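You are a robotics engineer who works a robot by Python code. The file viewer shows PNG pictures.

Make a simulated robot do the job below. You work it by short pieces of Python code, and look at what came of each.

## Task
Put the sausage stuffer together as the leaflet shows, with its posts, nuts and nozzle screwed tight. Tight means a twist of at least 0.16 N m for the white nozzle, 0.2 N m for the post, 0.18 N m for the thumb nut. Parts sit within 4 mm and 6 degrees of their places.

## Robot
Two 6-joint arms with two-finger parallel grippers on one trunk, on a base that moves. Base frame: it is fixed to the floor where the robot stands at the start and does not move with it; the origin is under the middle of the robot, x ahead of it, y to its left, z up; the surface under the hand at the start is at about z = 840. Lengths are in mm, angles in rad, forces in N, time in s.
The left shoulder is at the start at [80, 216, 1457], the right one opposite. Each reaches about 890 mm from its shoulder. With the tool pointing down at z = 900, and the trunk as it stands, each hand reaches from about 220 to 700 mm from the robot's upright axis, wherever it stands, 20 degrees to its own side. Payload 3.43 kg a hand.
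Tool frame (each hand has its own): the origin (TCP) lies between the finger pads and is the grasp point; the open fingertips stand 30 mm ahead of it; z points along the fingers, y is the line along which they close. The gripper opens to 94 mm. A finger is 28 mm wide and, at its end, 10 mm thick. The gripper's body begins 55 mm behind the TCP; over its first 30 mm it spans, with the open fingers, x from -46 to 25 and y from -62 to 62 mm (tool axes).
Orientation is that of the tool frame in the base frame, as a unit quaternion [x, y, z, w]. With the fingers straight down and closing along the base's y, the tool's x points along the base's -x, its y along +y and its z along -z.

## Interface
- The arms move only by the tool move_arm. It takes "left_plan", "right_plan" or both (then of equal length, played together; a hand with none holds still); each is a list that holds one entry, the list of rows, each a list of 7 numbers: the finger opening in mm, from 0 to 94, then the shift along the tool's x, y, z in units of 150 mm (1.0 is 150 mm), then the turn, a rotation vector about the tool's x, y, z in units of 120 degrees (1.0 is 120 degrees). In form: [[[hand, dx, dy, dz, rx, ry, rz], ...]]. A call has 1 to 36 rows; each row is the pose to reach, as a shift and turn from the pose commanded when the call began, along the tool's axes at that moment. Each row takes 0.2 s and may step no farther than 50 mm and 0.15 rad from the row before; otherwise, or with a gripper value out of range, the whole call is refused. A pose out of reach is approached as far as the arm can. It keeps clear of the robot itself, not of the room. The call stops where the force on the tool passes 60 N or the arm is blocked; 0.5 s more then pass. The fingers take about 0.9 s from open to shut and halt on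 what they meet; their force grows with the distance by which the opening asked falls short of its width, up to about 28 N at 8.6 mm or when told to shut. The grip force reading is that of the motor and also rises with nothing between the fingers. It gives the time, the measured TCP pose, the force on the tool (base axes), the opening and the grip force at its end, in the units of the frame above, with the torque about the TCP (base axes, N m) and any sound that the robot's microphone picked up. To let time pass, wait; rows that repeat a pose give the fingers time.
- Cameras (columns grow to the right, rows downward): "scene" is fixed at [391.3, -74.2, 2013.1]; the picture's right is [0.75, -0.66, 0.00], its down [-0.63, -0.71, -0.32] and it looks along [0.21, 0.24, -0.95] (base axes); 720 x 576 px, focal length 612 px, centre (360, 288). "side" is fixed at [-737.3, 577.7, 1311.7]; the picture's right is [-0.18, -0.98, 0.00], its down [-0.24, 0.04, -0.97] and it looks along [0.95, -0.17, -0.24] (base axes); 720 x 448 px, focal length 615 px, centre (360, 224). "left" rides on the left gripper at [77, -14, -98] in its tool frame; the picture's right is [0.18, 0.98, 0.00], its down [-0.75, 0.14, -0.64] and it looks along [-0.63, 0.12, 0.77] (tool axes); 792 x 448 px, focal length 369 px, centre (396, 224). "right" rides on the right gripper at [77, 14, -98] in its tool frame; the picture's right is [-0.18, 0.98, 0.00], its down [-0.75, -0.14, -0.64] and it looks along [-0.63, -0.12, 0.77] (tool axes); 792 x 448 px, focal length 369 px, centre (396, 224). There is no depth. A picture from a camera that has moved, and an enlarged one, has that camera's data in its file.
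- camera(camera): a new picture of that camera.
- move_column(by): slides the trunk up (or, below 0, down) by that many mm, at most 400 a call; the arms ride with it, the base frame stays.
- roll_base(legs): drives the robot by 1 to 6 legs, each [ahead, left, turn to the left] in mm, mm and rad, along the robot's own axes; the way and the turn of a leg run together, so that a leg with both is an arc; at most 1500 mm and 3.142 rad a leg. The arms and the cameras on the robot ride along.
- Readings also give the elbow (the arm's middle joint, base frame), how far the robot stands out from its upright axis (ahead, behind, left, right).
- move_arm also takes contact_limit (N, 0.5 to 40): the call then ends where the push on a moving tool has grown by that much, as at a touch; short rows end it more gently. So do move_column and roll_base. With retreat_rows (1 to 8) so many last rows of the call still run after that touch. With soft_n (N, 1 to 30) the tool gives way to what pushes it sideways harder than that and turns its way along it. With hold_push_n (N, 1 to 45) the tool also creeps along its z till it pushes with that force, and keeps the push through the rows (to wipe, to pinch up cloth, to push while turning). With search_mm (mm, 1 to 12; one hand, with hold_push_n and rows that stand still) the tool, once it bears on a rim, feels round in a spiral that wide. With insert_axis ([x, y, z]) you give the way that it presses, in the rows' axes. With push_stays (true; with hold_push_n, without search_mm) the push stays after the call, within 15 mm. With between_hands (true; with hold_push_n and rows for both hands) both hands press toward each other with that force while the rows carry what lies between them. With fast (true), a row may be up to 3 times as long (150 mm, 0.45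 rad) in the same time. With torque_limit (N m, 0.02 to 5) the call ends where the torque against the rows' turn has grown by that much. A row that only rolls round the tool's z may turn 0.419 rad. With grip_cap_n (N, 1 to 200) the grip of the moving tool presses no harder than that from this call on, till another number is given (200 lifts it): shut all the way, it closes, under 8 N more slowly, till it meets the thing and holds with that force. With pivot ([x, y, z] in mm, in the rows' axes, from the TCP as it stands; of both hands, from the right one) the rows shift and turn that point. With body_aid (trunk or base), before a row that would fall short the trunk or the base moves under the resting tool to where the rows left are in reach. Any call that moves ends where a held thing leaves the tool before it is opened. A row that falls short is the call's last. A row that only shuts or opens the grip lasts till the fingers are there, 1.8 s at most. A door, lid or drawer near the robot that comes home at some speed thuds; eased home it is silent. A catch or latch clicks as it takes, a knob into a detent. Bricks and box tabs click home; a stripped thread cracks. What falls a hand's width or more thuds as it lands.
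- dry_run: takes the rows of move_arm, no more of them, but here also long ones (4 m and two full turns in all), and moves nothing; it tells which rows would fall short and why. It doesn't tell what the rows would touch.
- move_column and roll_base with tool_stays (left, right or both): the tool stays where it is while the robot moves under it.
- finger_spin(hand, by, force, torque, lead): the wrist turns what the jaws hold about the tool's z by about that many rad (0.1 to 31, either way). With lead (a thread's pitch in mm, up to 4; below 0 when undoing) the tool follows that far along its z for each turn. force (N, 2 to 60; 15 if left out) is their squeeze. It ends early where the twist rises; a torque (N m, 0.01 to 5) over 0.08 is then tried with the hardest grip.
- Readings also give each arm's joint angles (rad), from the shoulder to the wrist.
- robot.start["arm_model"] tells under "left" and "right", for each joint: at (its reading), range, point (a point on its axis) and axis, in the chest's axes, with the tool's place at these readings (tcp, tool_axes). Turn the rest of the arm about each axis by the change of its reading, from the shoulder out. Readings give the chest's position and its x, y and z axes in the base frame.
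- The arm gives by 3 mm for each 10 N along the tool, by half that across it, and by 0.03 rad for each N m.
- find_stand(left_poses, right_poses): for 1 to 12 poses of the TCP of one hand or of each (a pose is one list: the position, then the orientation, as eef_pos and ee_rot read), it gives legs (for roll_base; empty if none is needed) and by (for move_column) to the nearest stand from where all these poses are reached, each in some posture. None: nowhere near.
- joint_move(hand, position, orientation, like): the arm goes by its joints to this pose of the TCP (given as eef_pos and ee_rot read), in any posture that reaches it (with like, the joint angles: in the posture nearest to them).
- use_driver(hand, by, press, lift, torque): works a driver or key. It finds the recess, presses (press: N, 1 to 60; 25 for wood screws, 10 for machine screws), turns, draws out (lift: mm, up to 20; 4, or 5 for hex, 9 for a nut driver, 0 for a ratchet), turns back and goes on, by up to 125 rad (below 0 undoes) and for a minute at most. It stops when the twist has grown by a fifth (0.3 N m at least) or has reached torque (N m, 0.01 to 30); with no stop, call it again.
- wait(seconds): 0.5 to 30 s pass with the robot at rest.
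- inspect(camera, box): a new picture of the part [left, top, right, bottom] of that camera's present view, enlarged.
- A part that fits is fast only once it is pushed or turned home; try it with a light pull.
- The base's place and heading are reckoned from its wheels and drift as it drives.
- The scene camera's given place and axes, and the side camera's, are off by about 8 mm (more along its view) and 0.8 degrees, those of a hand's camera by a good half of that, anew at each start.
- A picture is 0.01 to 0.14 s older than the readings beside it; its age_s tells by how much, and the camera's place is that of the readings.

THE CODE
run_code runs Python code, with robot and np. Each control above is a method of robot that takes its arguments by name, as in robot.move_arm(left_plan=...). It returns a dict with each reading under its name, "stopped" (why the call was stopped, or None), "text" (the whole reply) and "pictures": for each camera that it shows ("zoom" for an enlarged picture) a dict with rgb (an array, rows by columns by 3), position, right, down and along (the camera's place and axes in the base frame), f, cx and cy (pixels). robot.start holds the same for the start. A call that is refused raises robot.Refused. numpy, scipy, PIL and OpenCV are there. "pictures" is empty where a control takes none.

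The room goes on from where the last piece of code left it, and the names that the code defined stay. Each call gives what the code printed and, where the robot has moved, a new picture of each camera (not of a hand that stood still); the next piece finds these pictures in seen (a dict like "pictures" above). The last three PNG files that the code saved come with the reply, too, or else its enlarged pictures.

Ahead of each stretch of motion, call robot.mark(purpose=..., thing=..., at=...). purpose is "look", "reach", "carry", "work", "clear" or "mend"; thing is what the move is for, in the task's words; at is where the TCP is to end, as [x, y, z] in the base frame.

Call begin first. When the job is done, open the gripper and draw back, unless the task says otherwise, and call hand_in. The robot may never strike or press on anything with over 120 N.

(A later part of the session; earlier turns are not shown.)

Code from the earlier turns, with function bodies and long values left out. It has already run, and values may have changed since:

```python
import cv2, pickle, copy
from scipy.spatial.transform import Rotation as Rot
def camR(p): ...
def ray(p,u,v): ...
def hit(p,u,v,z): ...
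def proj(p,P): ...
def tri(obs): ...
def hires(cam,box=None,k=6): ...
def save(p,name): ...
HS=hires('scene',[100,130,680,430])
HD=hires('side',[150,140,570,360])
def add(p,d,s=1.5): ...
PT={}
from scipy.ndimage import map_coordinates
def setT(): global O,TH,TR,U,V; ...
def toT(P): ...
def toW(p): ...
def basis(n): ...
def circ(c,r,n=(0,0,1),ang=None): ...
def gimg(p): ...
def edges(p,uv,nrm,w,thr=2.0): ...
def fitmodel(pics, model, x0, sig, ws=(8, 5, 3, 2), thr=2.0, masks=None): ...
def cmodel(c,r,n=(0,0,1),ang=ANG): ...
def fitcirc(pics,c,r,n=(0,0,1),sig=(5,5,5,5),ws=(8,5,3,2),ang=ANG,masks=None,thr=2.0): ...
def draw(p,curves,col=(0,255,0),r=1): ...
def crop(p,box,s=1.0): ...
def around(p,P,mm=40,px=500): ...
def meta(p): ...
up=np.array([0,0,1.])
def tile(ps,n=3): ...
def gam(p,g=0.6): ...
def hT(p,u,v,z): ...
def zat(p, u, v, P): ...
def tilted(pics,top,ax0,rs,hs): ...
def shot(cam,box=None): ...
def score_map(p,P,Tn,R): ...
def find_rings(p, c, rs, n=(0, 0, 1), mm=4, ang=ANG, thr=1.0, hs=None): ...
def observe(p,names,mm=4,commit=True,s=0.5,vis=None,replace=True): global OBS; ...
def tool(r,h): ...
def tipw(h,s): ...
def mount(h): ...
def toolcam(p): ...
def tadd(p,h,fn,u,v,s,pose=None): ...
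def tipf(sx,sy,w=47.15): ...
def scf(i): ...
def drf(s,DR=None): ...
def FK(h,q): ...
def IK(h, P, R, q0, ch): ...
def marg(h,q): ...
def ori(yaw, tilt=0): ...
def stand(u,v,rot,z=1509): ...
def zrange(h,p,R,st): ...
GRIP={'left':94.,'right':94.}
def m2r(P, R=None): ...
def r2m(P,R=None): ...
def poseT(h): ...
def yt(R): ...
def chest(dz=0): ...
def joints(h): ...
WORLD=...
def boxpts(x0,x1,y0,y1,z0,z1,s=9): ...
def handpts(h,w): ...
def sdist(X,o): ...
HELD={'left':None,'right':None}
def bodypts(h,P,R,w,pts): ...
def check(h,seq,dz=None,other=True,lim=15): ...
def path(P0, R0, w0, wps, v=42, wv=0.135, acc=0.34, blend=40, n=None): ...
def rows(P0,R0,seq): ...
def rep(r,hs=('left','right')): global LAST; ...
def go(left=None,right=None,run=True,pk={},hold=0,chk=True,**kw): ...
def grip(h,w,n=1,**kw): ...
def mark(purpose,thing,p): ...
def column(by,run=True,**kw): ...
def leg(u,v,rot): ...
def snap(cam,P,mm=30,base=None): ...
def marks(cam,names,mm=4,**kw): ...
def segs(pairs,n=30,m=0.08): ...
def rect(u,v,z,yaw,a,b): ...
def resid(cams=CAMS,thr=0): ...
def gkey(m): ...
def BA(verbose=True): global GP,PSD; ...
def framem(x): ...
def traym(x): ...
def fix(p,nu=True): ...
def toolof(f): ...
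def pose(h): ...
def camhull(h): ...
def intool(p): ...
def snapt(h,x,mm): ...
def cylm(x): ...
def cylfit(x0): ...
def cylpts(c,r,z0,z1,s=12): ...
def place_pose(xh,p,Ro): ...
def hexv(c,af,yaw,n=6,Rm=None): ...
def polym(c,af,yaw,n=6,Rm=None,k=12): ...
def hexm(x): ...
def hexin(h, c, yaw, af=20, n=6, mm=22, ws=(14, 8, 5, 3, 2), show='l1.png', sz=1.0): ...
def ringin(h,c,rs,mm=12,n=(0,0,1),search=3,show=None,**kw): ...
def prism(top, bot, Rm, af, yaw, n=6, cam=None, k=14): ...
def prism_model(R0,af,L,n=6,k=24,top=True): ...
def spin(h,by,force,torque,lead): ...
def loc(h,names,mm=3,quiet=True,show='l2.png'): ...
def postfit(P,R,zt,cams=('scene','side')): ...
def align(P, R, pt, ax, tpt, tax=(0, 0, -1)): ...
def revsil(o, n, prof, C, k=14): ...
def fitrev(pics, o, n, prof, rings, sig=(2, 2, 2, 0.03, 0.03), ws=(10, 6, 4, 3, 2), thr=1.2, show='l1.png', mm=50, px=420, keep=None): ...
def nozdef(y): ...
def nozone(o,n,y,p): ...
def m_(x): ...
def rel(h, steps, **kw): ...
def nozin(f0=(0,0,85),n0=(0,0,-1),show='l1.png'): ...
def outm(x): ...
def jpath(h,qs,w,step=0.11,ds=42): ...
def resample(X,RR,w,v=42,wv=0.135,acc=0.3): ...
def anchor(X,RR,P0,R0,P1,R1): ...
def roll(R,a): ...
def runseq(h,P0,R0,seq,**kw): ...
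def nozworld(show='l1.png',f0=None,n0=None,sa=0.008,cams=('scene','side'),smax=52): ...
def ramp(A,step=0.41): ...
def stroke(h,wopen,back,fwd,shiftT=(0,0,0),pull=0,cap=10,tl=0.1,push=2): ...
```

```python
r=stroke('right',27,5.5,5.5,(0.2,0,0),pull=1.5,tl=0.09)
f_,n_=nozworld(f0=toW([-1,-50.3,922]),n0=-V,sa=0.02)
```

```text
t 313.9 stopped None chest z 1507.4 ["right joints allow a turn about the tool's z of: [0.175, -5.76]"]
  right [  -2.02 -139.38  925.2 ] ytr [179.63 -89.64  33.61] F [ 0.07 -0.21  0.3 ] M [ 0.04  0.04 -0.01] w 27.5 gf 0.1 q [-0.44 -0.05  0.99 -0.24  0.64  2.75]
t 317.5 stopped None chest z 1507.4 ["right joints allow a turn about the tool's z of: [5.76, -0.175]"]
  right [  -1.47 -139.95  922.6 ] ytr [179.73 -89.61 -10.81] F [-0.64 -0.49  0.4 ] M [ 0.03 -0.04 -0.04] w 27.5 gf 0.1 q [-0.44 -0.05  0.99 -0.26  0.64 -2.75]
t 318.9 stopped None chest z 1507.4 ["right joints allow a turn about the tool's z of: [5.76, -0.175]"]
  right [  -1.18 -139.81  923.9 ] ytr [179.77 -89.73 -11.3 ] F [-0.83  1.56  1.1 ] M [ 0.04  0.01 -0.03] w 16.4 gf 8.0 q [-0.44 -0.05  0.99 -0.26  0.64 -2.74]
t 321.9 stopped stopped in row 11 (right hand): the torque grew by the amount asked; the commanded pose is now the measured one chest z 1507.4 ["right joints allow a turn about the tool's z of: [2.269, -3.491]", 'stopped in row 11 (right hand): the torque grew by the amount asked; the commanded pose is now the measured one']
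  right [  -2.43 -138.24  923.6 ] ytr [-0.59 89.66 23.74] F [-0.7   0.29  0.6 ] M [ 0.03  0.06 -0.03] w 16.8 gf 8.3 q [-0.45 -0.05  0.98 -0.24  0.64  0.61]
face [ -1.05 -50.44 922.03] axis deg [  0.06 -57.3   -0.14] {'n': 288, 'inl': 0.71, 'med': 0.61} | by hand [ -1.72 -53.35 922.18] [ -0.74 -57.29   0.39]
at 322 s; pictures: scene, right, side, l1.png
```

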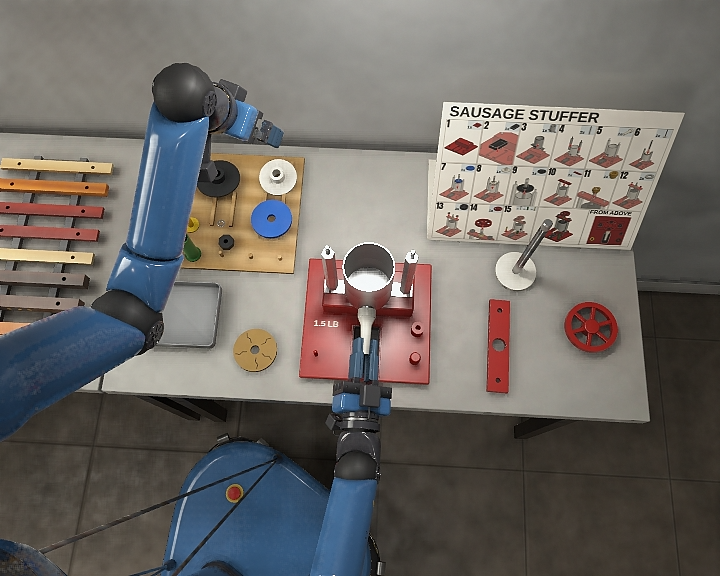

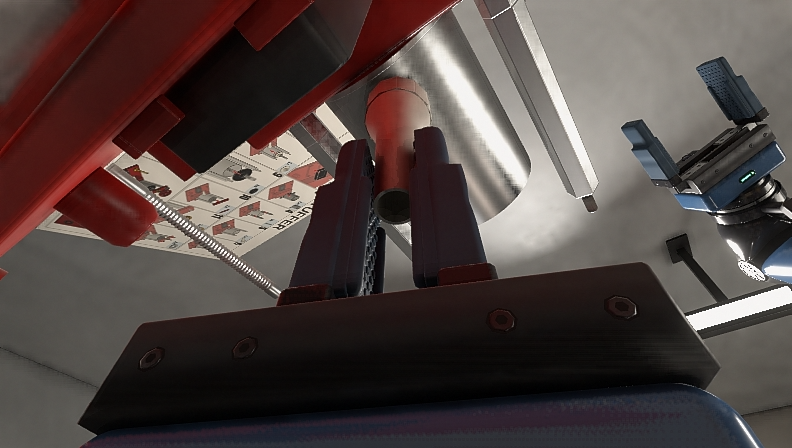

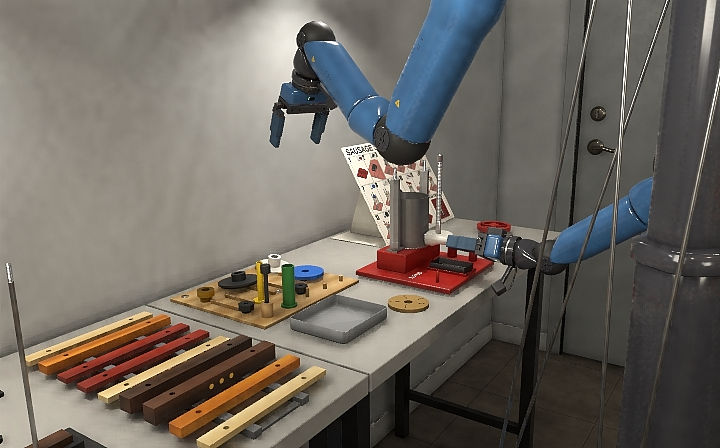

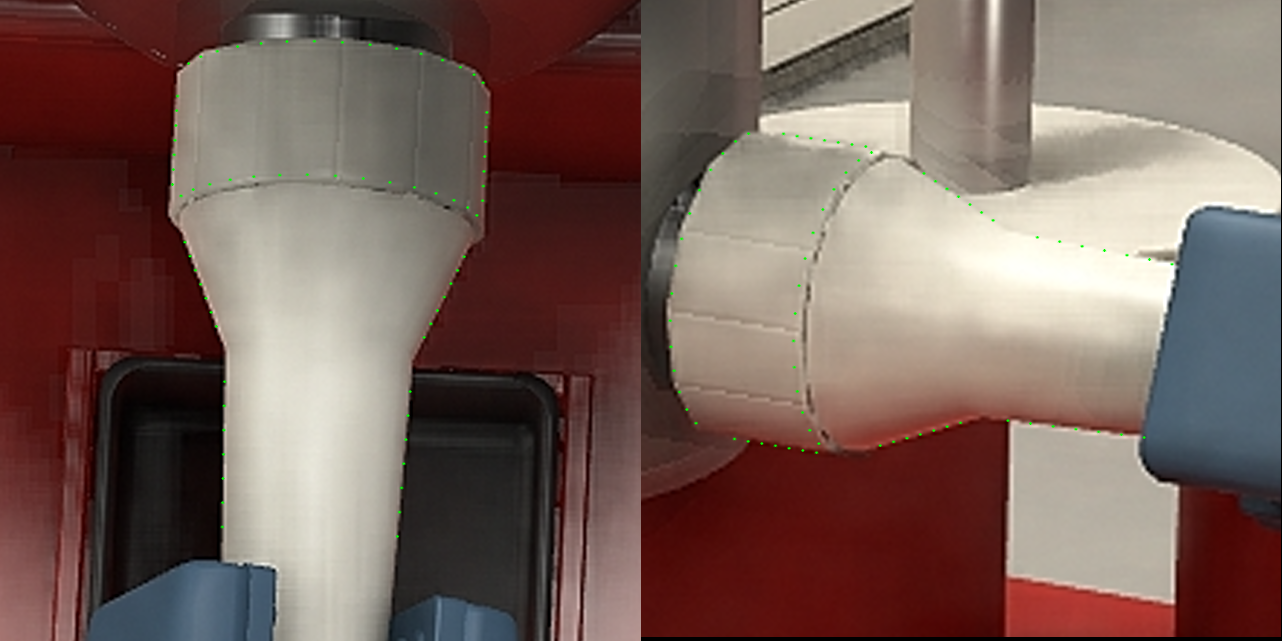

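```python
r=grip('right',5,2,grip_cap_n=200)
r=rel('right',[(5,0,0,0,0,0,0.03*k) for k in range(1,31)],torque_limit=0.24)
print(r['text'][-900:])
```

```text
t 322.6 stopped None chest z 1507.4 ["right joints allow a turn about the tool's z of: [2.269, -3.491]"]
  right [  -2.43 -138.24  923.5 ] ytr [-0.66 89.68 23.82] F [ 0.85 -0.01  1.1 ] M [-0.01 -0.02  0.  ] w 15.8 gf 28.4 q [-0.45 -0.05  0.98 -0.24  0.64  0.61]
t 326.2 stopped stopped in row 7 (right hand): the torque grew by the amount asked; the commanded pose is now the measured one chest z 1507.4 ["right joints allow a turn about the tool's z of: [2.094, -3.665]", 'stopped in row 7 (right hand): the torque grew by the amount asked; the commanded pose is now the measured one']
  right [  -2.43 -138.1   923.5 ] ytr [-0.54 89.73 34.09] F [ 0.84 -0.43  0.9 ] M [0.   0.01 0.  ] w 15.8 gf 27.3 q [-0.44 -0.04  0.98 -0.25  0.64  0.79]

left_moment: [-0.01, -0.01, 0.01]
left_grip_width: 92.8
left_grip_force: 0.1
left_joint angles: [0.248, 0.461, 0.0, 1.791, 0.003, -1.815, 0.002]
left_elbow: [295.8, 309.9, 1197.2]
right_eef_pos: [552.5, 101.4, 923.5]
right_ee_rot: [-0.07, 0.705, 0.451, 0.542]
right_contact_force: [0.3, -0.9, 0.9]
right_moment: [0.01, 0.01, 0.0]
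right_grip_width: 15.8
right_grip_force: 27.3
right_joint angles: [-0.443, -0.045, 0.0, 0.981, -0.246, 0.644, 0.791]
right_elbow: [223.2, -187.0, 1142.0]
right joints allow a turn about the tool's z of: [2.094, -3.665]
trunk travel left (down, up): [-838.0, 2.0]
robot x, y, heading: [83.3, -1.0, 0.204]
stands out: [652.0, 406.0, 413.0, 327.0]
chest position: [84.3, -2.7, 1507.4]
chest axes: [[0.9792, 0.2028, 0.0], [-0.2028, 0.9792, 0.0], [0.0, 0.0, 1.0]]
stopped in row 7 (right hand): the torque grew by the amount asked; the commanded pose is now the measured one
at 326 s; pictures: scene, right, side
```

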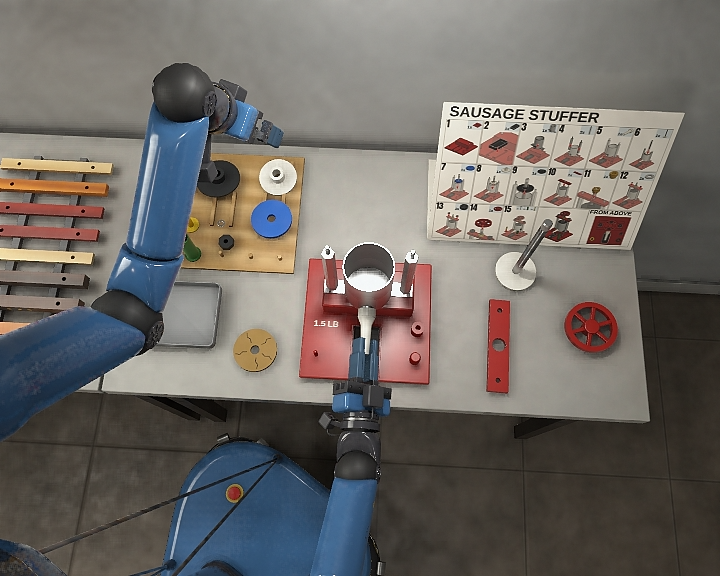

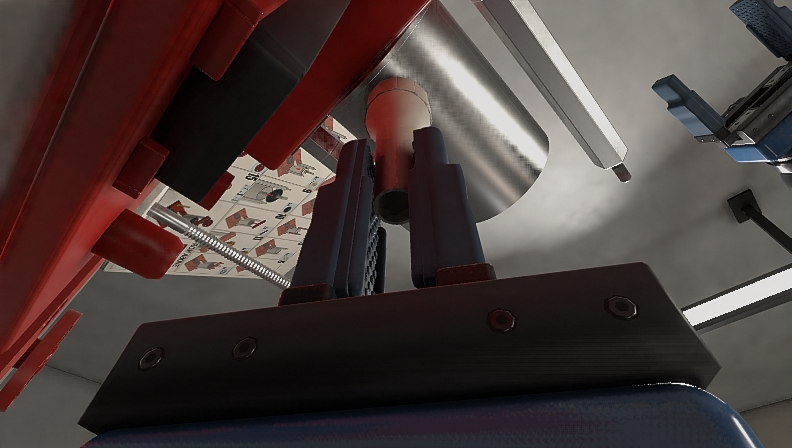

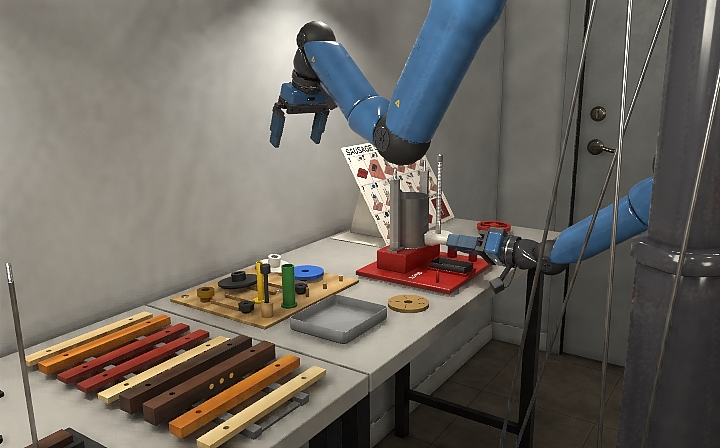

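```python
mark('clear','white nozzle',(-1,-185,925))
r=grip('right',34,1)
WORLD['nozzle']=('b',-11,9,-135,-80,912,932); WORLD['collar']=('b',-18,16,-80,-45,905,939); WORLD.pop('outlet')
ps=[fix(HS),fix(HD)]; ROD=toT(PT['pist']); print(ROD)
P0,R0=pose('right'); q0=joints('right')
Rg=ori(-27,50); gp=np.array([ROD[0],ROD[1],1058.]); Pg=toW(gp)-Rg@[0,0,8]; P1=Pg-Rg@[0,0,42]
q1,e,_=IK('right',P1,Rg,[0.1,0.6,1.0,0,-0.8,0],chest()); qg,e2,_=IK('right',Pg,Rg,q1,chest()); print(q1,qg,e,e2)
qa,e,_=IK('right',toW([-1,-260,935]),R0,q0,chest())
qb,e,_=IK('right',toW([120,-230,1040]),ori(-22,65),[-0.1,-0.3,1.9,0,-0.5,0],chest()); print(qa,qb); qa[3]=-0.15
X,RR,qq=jpath('right',[q0,qa,qa,qb,q1],34); X,RR=anchor(X,RR,P0,R0,P1,Rg); seq=resample(X,RR,np.linspace(34,44,len(X)),wv=0.14)
check('right',seq,lim=30); print([toT(s[0]).round().tolist() for s in seq[::2]])
print(robot.dry_run(right_plan=[rows(P0,R0,seq)])['text'])
```

```text
t 326.9 stopped None chest z 1507.4 ["right joints allow a turn about the tool's z of: [2.094, -3.665]"]
  right [  -2.22 -138.46  924.  ] ytr [-0.36 89.77 34.08] F [-0.35  0.22  0.6 ] M [ 0.05  0.01 -0.01] w 34.1 gf 0.1 q [-0.44 -0.04  0.98 -0.24  0.65  0.79]
[295.68  70.89 849.86]
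[-0.13  0.58  1.09 -0.   -0.8   0.  ] [-0.13  0.73  0.74 -0.   -0.6   0.  ] 0.007601643390676157 0.0031487734700739382
[-0.3  -0.37  1.3  -0.47  0.69  0.97] [-0.15 -0.4   1.98  0.13 -0.46 -0.15]
right 16 rows; ikerr 0.0 margins [1.44 0.84 0.74 2.62 1.2  2.14] qend [-0.13  0.58  1.09 -0.   -0.8   0.  ] near {'table': (21.5, 0), 'tray': (21.8, 0), 'nozzle': (-1.7, 1), 'rod': (15.0, 15)}
[[1.0, -144.0, 924.0], [21.0, -189.0, 928.0], [71.0, -220.0, 952.0], [118.0, -184.0, 969.0], [166.0, -124.0, 989.0], [211.0, -60.0, 1017.0], [253.0, 0.0, 1056.0], [275.0, 33.0, 1086.0]]
every row is in reach
at 327 s; pictures: scene, right, side
```

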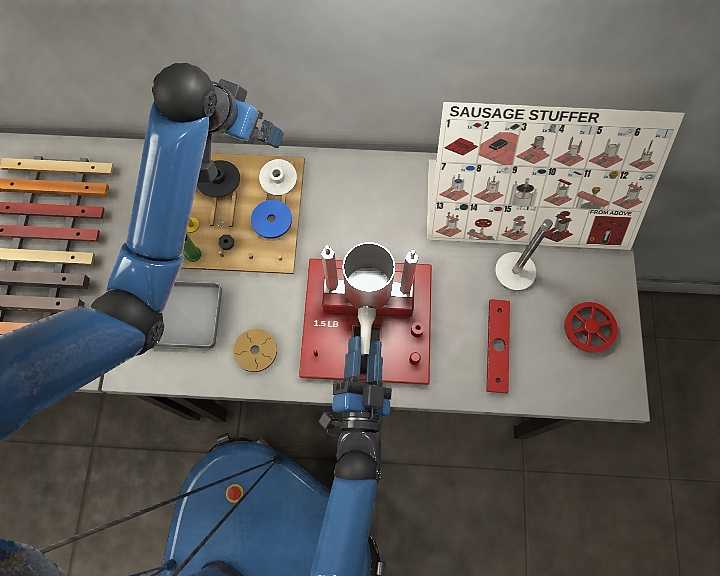

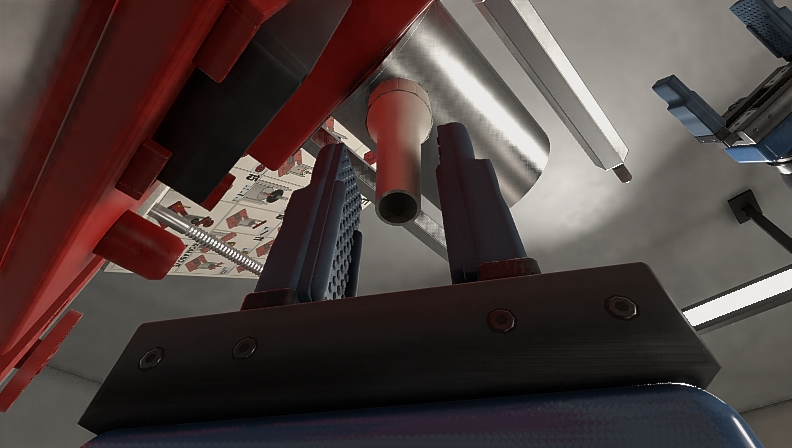

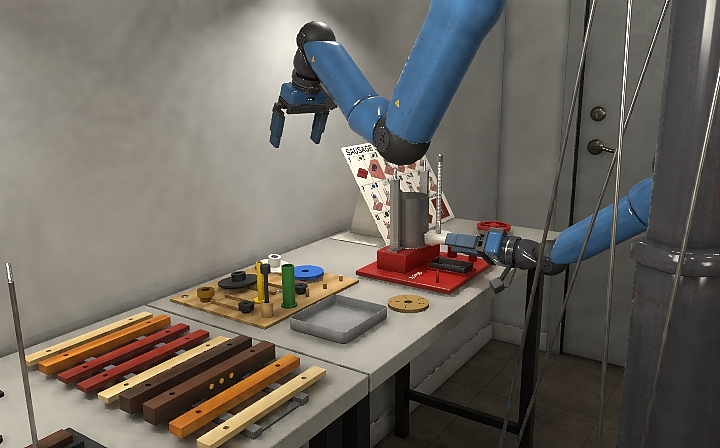

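```python
Pb=P0-35*V; qs,e,_=IK('right',Pb,R0,q0,chest())
X,RR,qq=jpath('right',[qs,qa,qb,q1],34); X,RR=anchor(X,RR,Pb,R0,P1,Rg)
X=np.vstack([np.linspace(P0,Pb,30,endpoint=False),X]); RR=Rot.concatenate([Rot.from_matrix([R0]*30),RR])
seq=resample(X,RR,np.r_[np.full(30,34.),np.linspace(34,44,300)],wv=0.14,acc=0.22)
b=check('right',seq,lim=30); print([toT(s[0]).round().tolist() for s in seq[:6]])
d=robot.dry_run(right_plan=[rows(P0,R0,seq)])['text']; print(d)
if min(v[0] for v in b.values())>2 and d.startswith('every'):
    mark('reach','piston',toT(Pg)); r=runseq('right',P0,R0,seq)
```

```text
right 17 rows; ikerr 0.0 margins [1.43 0.88 0.74 2.58 1.2  2.17] qend [-0.13  0.58  1.09 -0.   -0.8   0.  ] near {'table': (20.7, 0), 'tray': (21.9, 1), 'nozzle': (2.1, 0), 'rod': (15.0, 16)}
[[-1.0, -142.0, 924.0], [-1.0, -155.0, 924.0], [1.0, -177.0, 924.0], [22.0, -197.0, 932.0], [53.0, -204.0, 944.0], [82.0, -198.0, 956.0]]
every row is in reach
t 331.4 stopped None chest z 1507.4 ["right joints allow a turn about the tool's z of: [2.967, -2.967]"]
  right [ 276.33   36.57 1091.3 ] ytr [-27.08  50.23  -0.25] F [0.15 0.56 0.3 ] M [-0.01 -0.01 -0.03] w 57.9 gf 0.0 q [-0.13  0.58  1.1  -0.01 -0.81  0.01]
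at 332 s; pictures: scene, right, side
```

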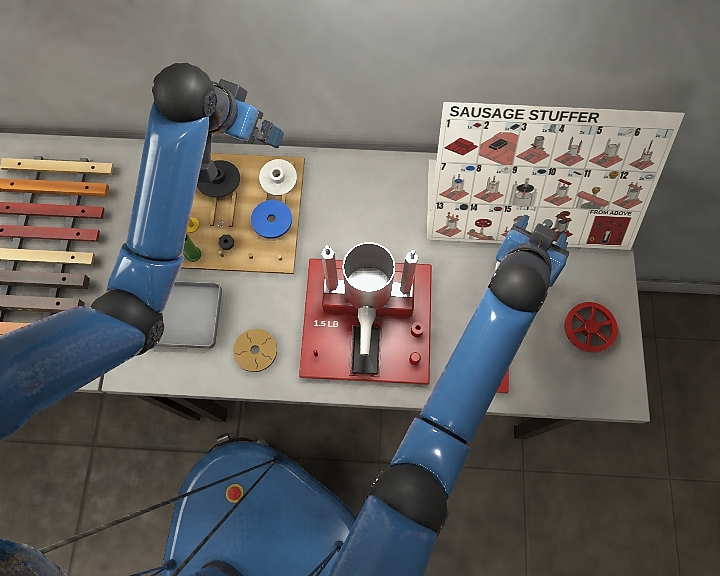

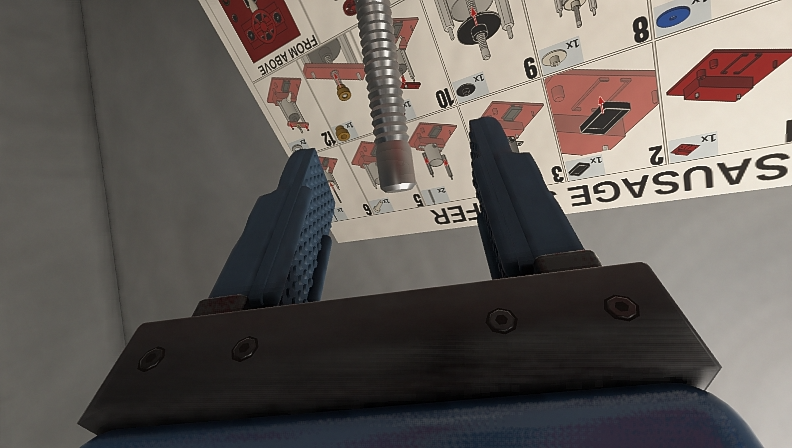

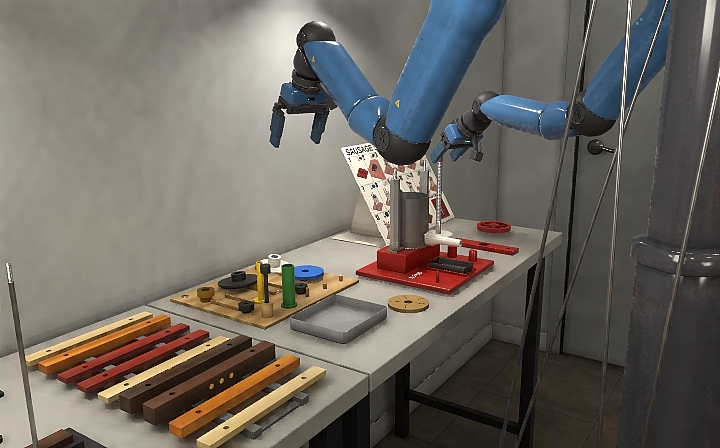

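```python
def quant(ws,w0):
    out=[]; cur=w0
    for k,w in enumerate(ws):
        if abs(w-cur)>=4 and (abs(ws[-1]-w)>=4 or w==ws[-1]): cur=w
        elif abs(w-cur)>=4: cur=ws[-1]
        out.append(cur)
    out[-1]=ws[-1]; return out
def rows(P0,R0,seq):
    ws=quant([s[2] for s in seq],seq[0][2])
    return [[float(np.clip(w,0,94))]+(R0.T@(P-P0)/150).tolist()+(Rot.from_matrix(R0.T@R).as_rotvec()/np.radians(120)).tolist() for (P,R,_),w in zip(seq,ws)]
P,R=pose('right'); top=toW([ROD[0],ROD[1],1078.6]); c=R.T@(top-P); dn=R.T@-up
ps=[snapt('right',c+10*dn,22)]
o_,n_,i=fitrev(ps,c,dn,[((3,8),(19,8))],[(0,6,1)],sig=(2,2,2,.003,.003),ws=(16,10,6,3,2),mm=20); print(c,o_,i)
dy=o_[1]
r=go(right=[(toT(P+R@[0,dy,0]+(Pg-P)-R[:,1]*(R[:,1]@(Pg-P))),Rg,32,22)],chk=False)
P,R=pose('right'); c=R.T@(top-P); dn=R.T@-up
o_,n_,i=fitrev([snapt('right',c+10*dn,22)],c,dn,[((3,8),(19,8))],[(0,6,1)],sig=(2,2,2,.003,.003),ws=(16,10,6,3,2),mm=20); print(c,o_,i)
```

```text
[-15.07  -2.4   37.55] [-15.82  -2.34  39.34] {'n': 57, 'inl': 0.82, 'med': 0.43}
t 333.0 stopped None chest z 1507.4 ["right joints allow a turn about the tool's z of: [2.967, -2.967]"]
  right [ 292.69   64.35 1063.8 ] ytr [-26.83  49.98  -0.2 ] F [-1.06  0.5  -0.1 ] M [ 0.01 -0.05  0.02] w 31.7 gf 0.0 q [-0.13  0.73  0.75 -0.01 -0.61  0.01]
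[-15.82   0.19  -4.58] [-16.63   0.32  -3.6 ] {'n': 57, 'inl': 0.86, 'med': 0.26}
at 333 s; pictures: scene, right, side, l1.png
```

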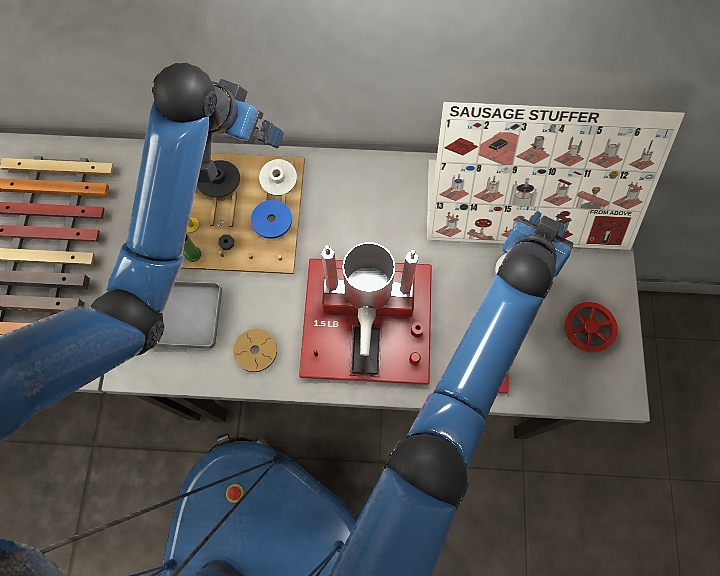

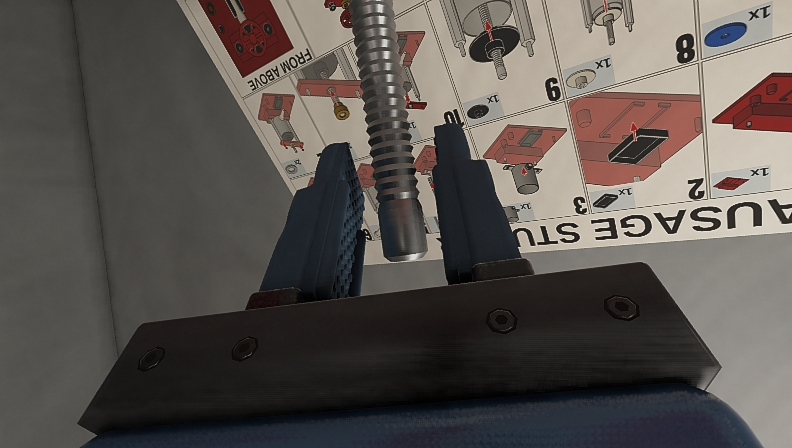

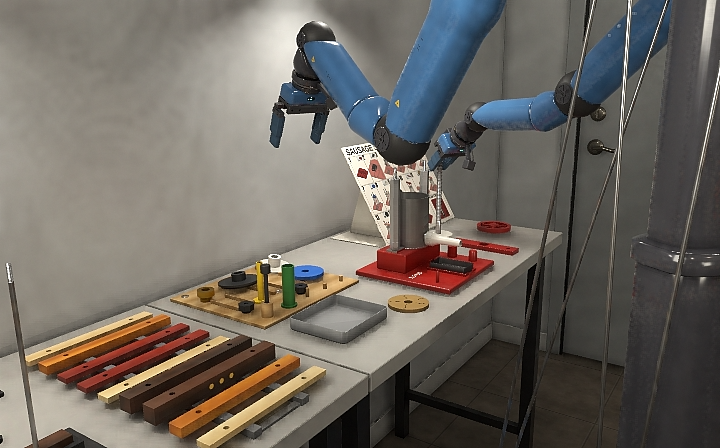

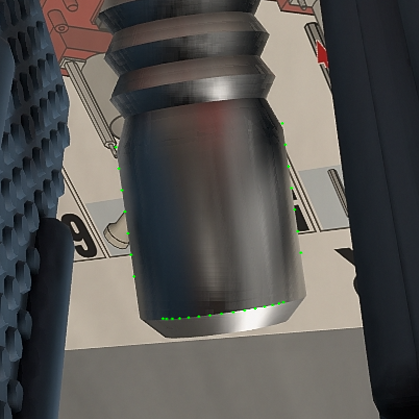

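```python
r=grip('right',3,1)
P,R=pose('right'); bot=toW([ROD[0],ROD[1],837.9]); pb=R.T@(bot-P); pn=R.T@up
HELD['right']=(np.vstack([cylpts((0,0),41.5,0,12),cylpts((0,0),8,12,240)])+bot-P)@R
WORLD.pop('pist'); WORLD.pop('rod')
CY=toT(PT['cyl2']); Rt=ori(25,50); Rt=(Rot.from_matrix(Rt)*Rot.from_matrix(ori(-27,50)).inv()).as_matrix()@R
tg=toT(toW([CY[0],CY[1],1031])-Rt@pb); p0=toT(P)
W=[(p0+[0,0,70],None,None,22),((230,30,1290),Rot.from_rotvec([0,0,0.3]).as_matrix()@R,None),(tg+[55,0,95],Rt,None),(tg+[0,0,75],None,None),(tg,None,None,22)]
s=go(right=W,pk=dict(blend=45,v=36,acc=0.25),run=False)
```

```text
t 333.7 stopped None chest z 1507.4 ["right joints allow a turn about the tool's z of: [2.967, -2.967]"]
  right [ 293.28   65.9  1064.1 ] ytr [-26.84  50.08  -0.22] F [-0.01 -0.99  0.1 ] M [-0.   -0.04  0.  ] w 19.7 gf 27.9 q [-0.13  0.73  0.75 -0.01 -0.61  0.01]
right 21 rows; ikerr 0.0 margins [1.51 1.44 0.51 2.3  0.25 2.52] qend [-0.35  0.47  1.84  0.5  -1.56 -0.49] near {'table': (4.0, 0), 'psR': (10.6, 12), 'cyl': (11.2, 20)}
every row is in reach
at 334 s; pictures: scene, right, side
```

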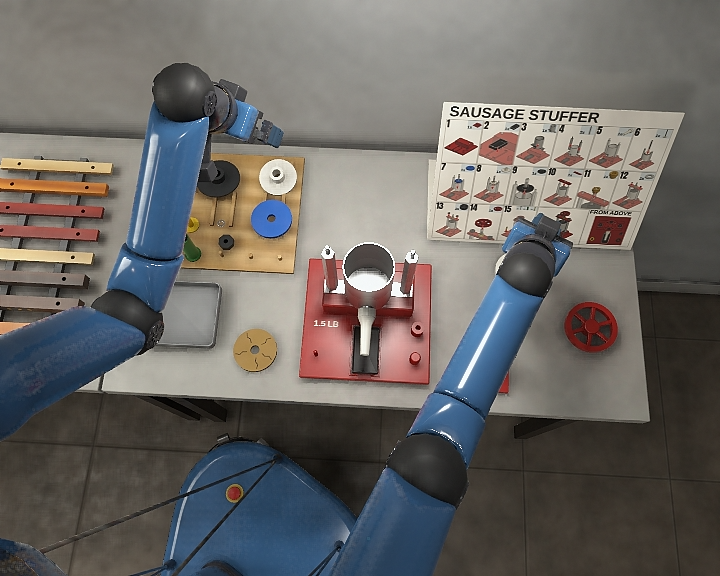

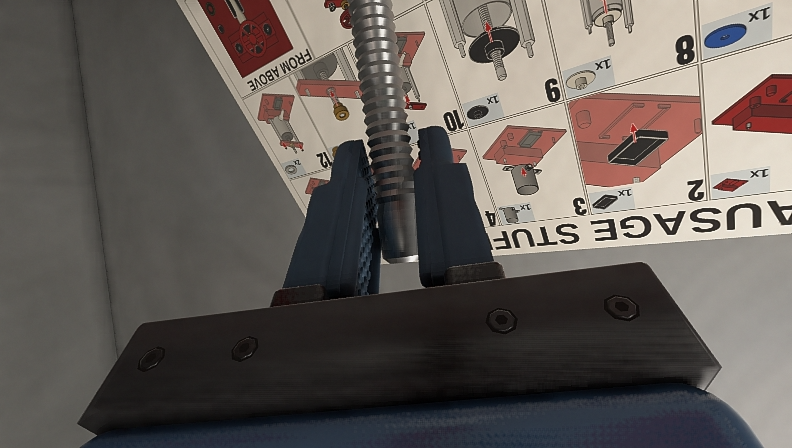

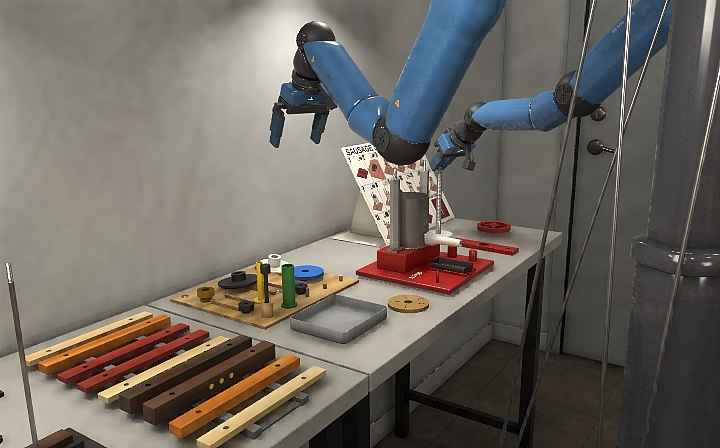

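```python
W=[(p0+[0,0,70],None,None,18),((235,30,1310),Rot.from_rotvec([0,0,0.3]).as_matrix()@R,None),(tg+[75,0,112],Rt,None),(tg+[0,0,100],None,None,22),(tg,None,None,18)]
mark('carry','piston',tg-[0,0,127])
r=go(right=W,pk=dict(blend=40,v=32,acc=0.2))
def pistfit(b0,n0,show='l1.png',ws=(14,8,5,3,2),sig=(3,3,3,.02,.02)):
    ps=[fix(snap('scene',b0+n0*30,55)),fix(snap('side',b0+n0*40,60))]
    o_,n_,i=fitrev(ps,b0,n0,[((1,41.2),(11,41.2)),((14,8),(42,8))],[(12,41.2,0),(0,41.2,1)],sig=sig,ws=ws,show=show,mm=58,px=600)
    print('bottom',toT(o_),'axis',np.degrees(n_@TR)[:2],i); return o_,n_
P,R=pose('right'); print(toT(P+R@pb)); o_,n_=pistfit(P+R@pb,R@pn)
```

```text
right 28 rows; ikerr 0.0 margins [1.51 1.44 0.5  2.26 0.22 2.52] qend [-0.35  0.47  1.84  0.5  -1.56 -0.49] near {'table': (2.6, 0), 'cyl': (11.2, 27)}
t 340.5 stopped None chest z 1506.5 ["right joints allow a turn about the tool's z of: [3.491, -2.443]"]
  right [   1.97   -7.54 1258.4 ] ytr [24.87 50.22 -0.2 ] F [ 0.15  0.71 -4.  ] M [-0.04 -0.03  0.  ] w 19.7 gf 28.1 q [-0.35  0.47  1.84  0.5  -1.56 -0.48]
[  -1.61   -2.19 1032.99]
bottom [  -2.82   -4.08 1032.86] axis [-1.03  2.16] {'n': 268, 'inl': 0.41, 'med': 1.42}
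at 340 s; pictures: scene, right, side, l1.png
```

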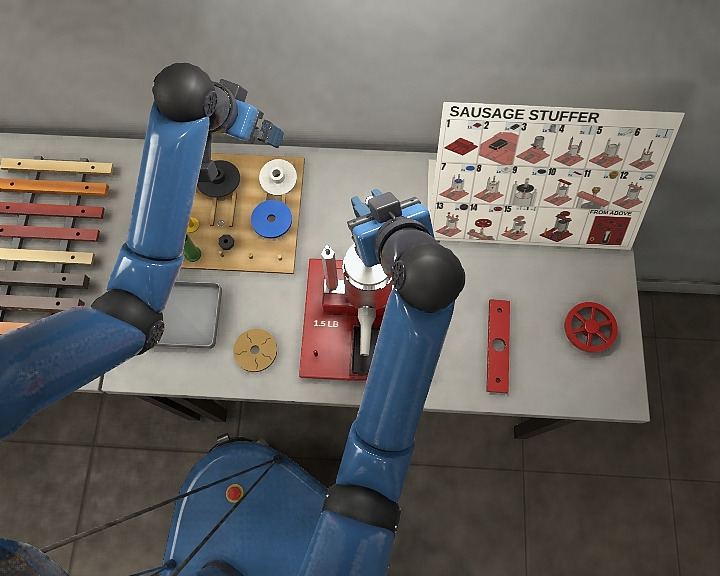

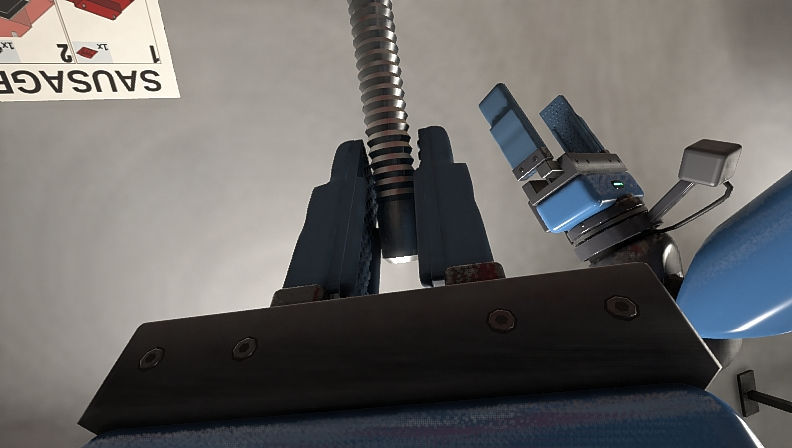

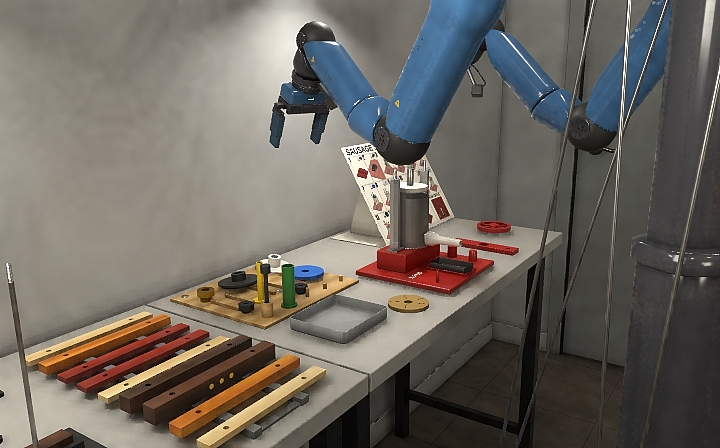

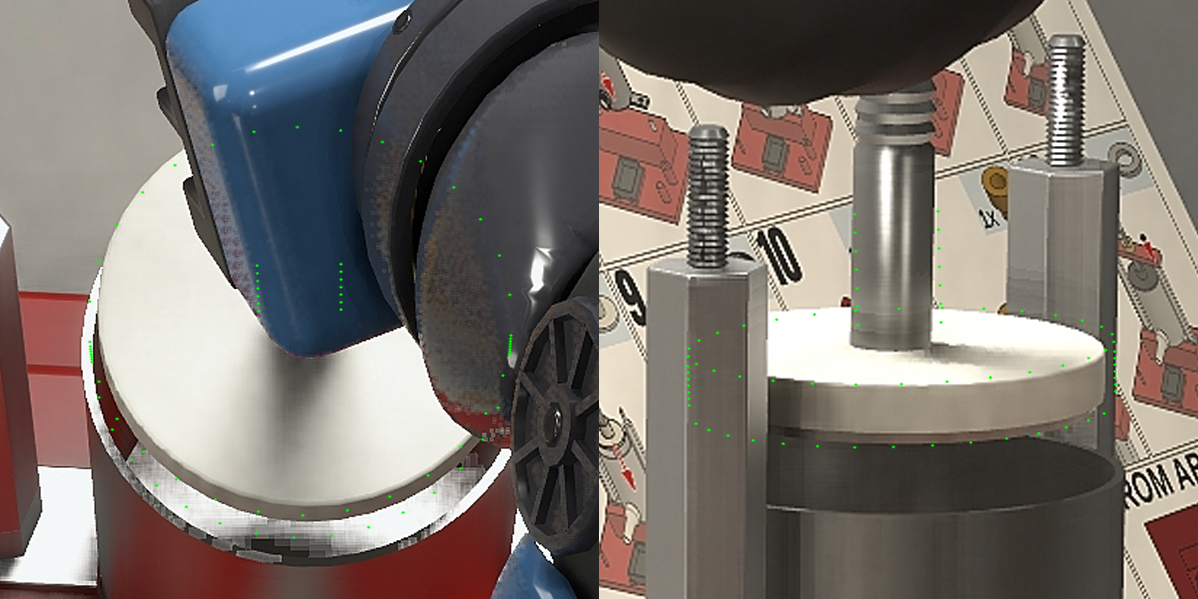

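```python
def pistfit(c0,show='l1.png',ws=(8,5,3,2)):
    ps=[fix(snap('scene',c0,55)),fix(snap('side',c0+[0,0,15],50))]
    def keep(j,P,uv):
        d=toT(P)-toT(c0); rr=np.hypot(d[:,0],d[:,1]); a=np.degrees(np.arctan2(d[:,1],d[:,0]))
        return ((rr>20)&((a>135)|(a<-45))) if j==0 else ((rr<20)|((a>-115)&(a<20)))
    o_,n_,i=fitrev(ps,c0,up,[((2,8),(36,8))],[(0,41.2,0),(0.01,41.2,0)],sig=(3,3,3,.005,.005),ws=ws,show=show,mm=50,px=520,keep=keep)
    print('top face',toT(o_),'axis',np.degrees(n_@TR)[:2],i); return o_,n_
o_,n_=pistfit(toW([-1.5,-0.5,1044]))
o_r,n_r,i=fitrev([snapt('right',(5,0,15),35)],(-16.6,0,-3.6),R.T@-up,[((3,8),(19,8)),((24,8),(75,8))],[],sig=(1,1,1,.001,.02),ws=(8,5,3),show='l2.png',mm=45); print(o_r,np.degrees(R@n_r@TR),i)
```

```text
top face [  -1.39   -0.63 1044.16] axis [-0.07 -0.29] {'n': 134, 'inl': 0.99, 'med': 0.14}
[-16.52   1.11 -10.43] [  0.97   1.49 -57.27] {'n': 40, 'inl': 0.5, 'med': 0.98}
at 340 s; pictures: l1.png, l2.png
```

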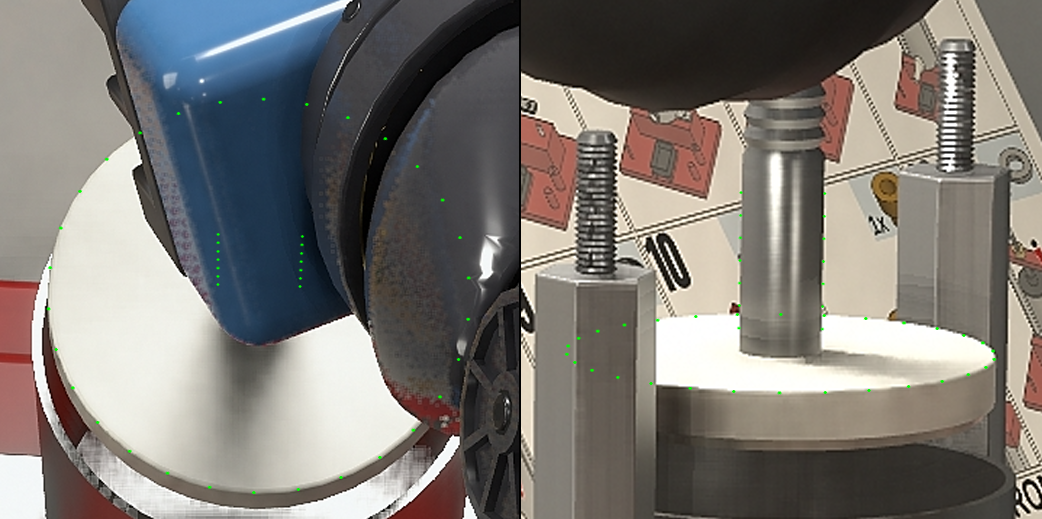

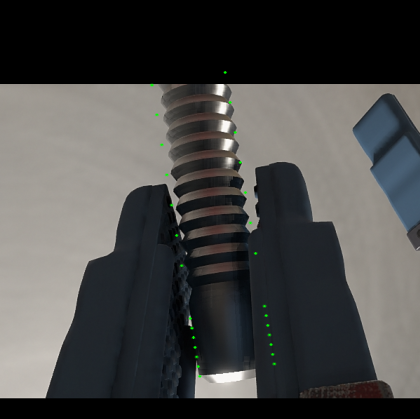

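```python
P,R=pose('right'); p0=toT(P); c=np.array([0.3,-0.2,0]); HELD['right']=None
check('right',[(toW(p0+[0,0,-z]),R,20) for z in range(0,140,10)])
r=go(right=[(p0+c+[0,0,-25],None,None,8),(p0+c+[0,0,-120],None,None,20)],pk=dict(blend=3),chk=False)
def rodfit(z0,z1,c0,cams=('scene','side'),show='l1.png',r=7.9):
    c0=toW([c0[0],c0[1],z0]); ps=[fix(snap(c,c0+[0,0,(z1-z0)/2],45)) for c in cams]; T=[]
    for p in ps: T.append(draw(around(p,c0+[0,0,(z1-z0)/2],50,520),[revsil(c0,up,[((0,r),(z1-z0,r))],p['position'],20)[0]],r=0.8))
    save(tile(T,3),show); return ps
ps=rodfit(1020,1110,CY)
```

```text
right 14 rows; ikerr 0.0 margins [1.51 1.47 0.72 2.33 0.44 2.34] qend [-0.35  0.32  1.64  0.53 -1.25 -0.66] near {}
t 342.7 stopped None chest z 1506.5 ["right joints allow a turn about the tool's z of: [3.665, -2.269]"]
  right [   1.26   -8.24 1136.  ] ytr [24.87 50.22 -0.2 ] F [ 0.29  0.56 -4.4 ] M [-0.04 -0.04  0.  ] w 19.7 gf 27.9 q [-0.35  0.32  1.67  0.53 -1.27 -0.65]
at 343 s; pictures: scene, right, side, l1.png
```

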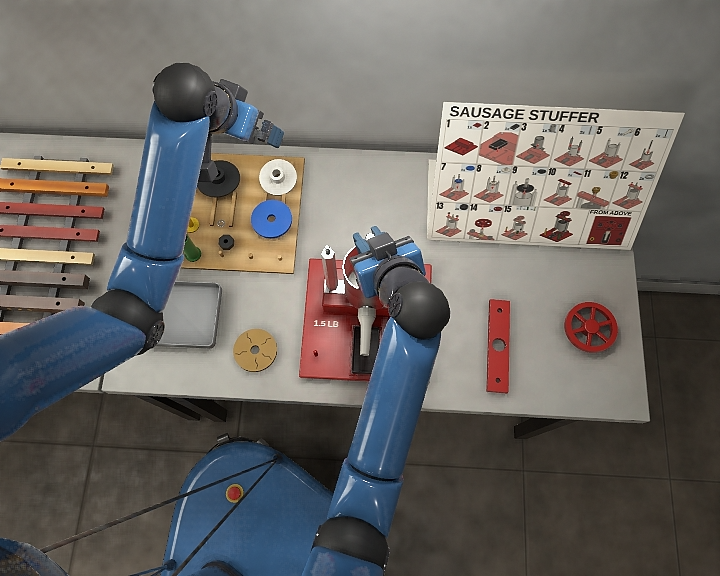

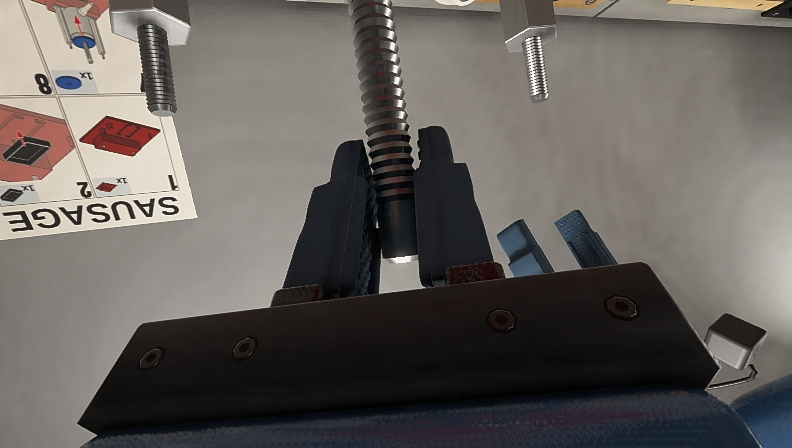

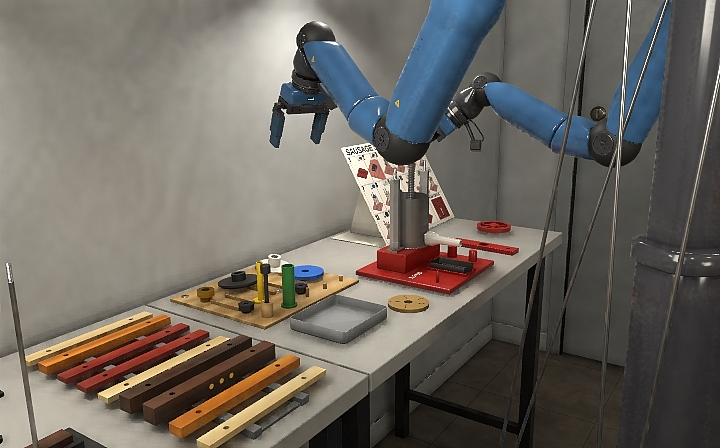

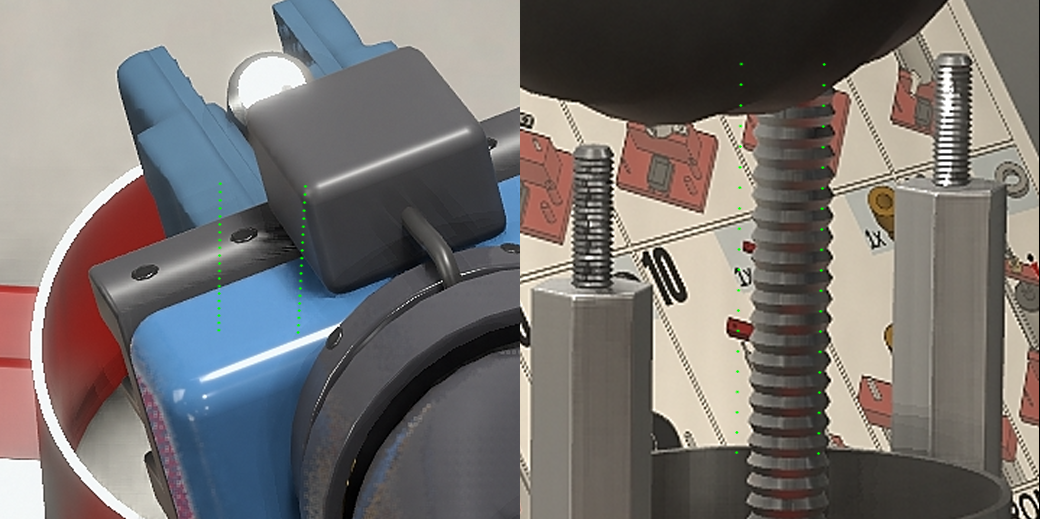

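```python
def sil_center(p,zs,c0,half=13):
    # rod's middle across the view at each height, from the crest outlines
    out=[]
    d=toW([c0[0],c0[1],zs[0]])-p['position']; d[2]=0; d/=np.linalg.norm(d); rt=np.cross(d,up); t=np.arange(-half,half,0.1)
    for z in zs:
        zz=np.arange(z-8,z+8,0.25); Pp=toW([c0[0],c0[1],0])+t[None,:,None]*rt+zz[:,None,None]*up; uv=proj(p,Pp.reshape(-1,3))-0.5
        im=np.stack([map_coordinates(p['rgb'][...,k].astype(float),[uv[:,1],uv[:,0]],order=1) for k in range(3)],-1).reshape(len(zz),len(t),3); out.append(im)
    return out,rt@TR
s1=fix(snap('scene',toW([0,0,1100]),60)); s2=fix(snap('side',toW([0,0,1055]),45))
uv,i,Pp=find_rings(s1,toW([1,-1,1151]),[6.0],mm=4,ang=np.linspace(0.2,np.pi+0.3,60)); print('top',hT(s1,*uv,1151),i)
s3=fix(snap('scene',toW([-30,-10,923]),40)); 
uv,i,Pp2=find_rings(s3,toW([-1,-1,923]),[41.2],mm=3,ang=np.radians(np.linspace(135,185,50))); print('disc',hT(s3,*uv,923),i)
ims,rt=sil_center(s2,[1082,1056,1030],CY); im=np.vstack([a[::-1] for a in ims]).astype(np.uint8); im=cv2.resize(im,None,fx=2,fy=2,interpolation=cv2.INTER_CUBIC); im[:,[100,420]]=(0,255,0); print(rt)
save(tile([draw(around(s1,toW([1,-1,1151]),15,384),[Pp[::3]]),draw(around(s3,toW([-38,10,923]),25,384),[Pp2[::3],circ(toW([CY[0],CY[1],923]),43.3)[::2]]),im],3),'l1.png')
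```

```text
top [   0.18   -2.47 1151.  ] {'n': 60, 'inl': 1.0, 'med': 0.13, 'q': 5.4, 'shift': array([-0.89,  1.31]), 'scale': 0.6, 'ppm': 3.9}
disc [ -0.95  -3.32 923.  ] {'n': 49, 'inl': 0.61, 'med': 0.87, 'q': 2.2, 'shift': array([-0.06,  2.19]), 'scale': 0.4, 'ppm': 3.2}
[ 0.49 -0.87  0.  ]
at 343 s; pictures: l1.png
```

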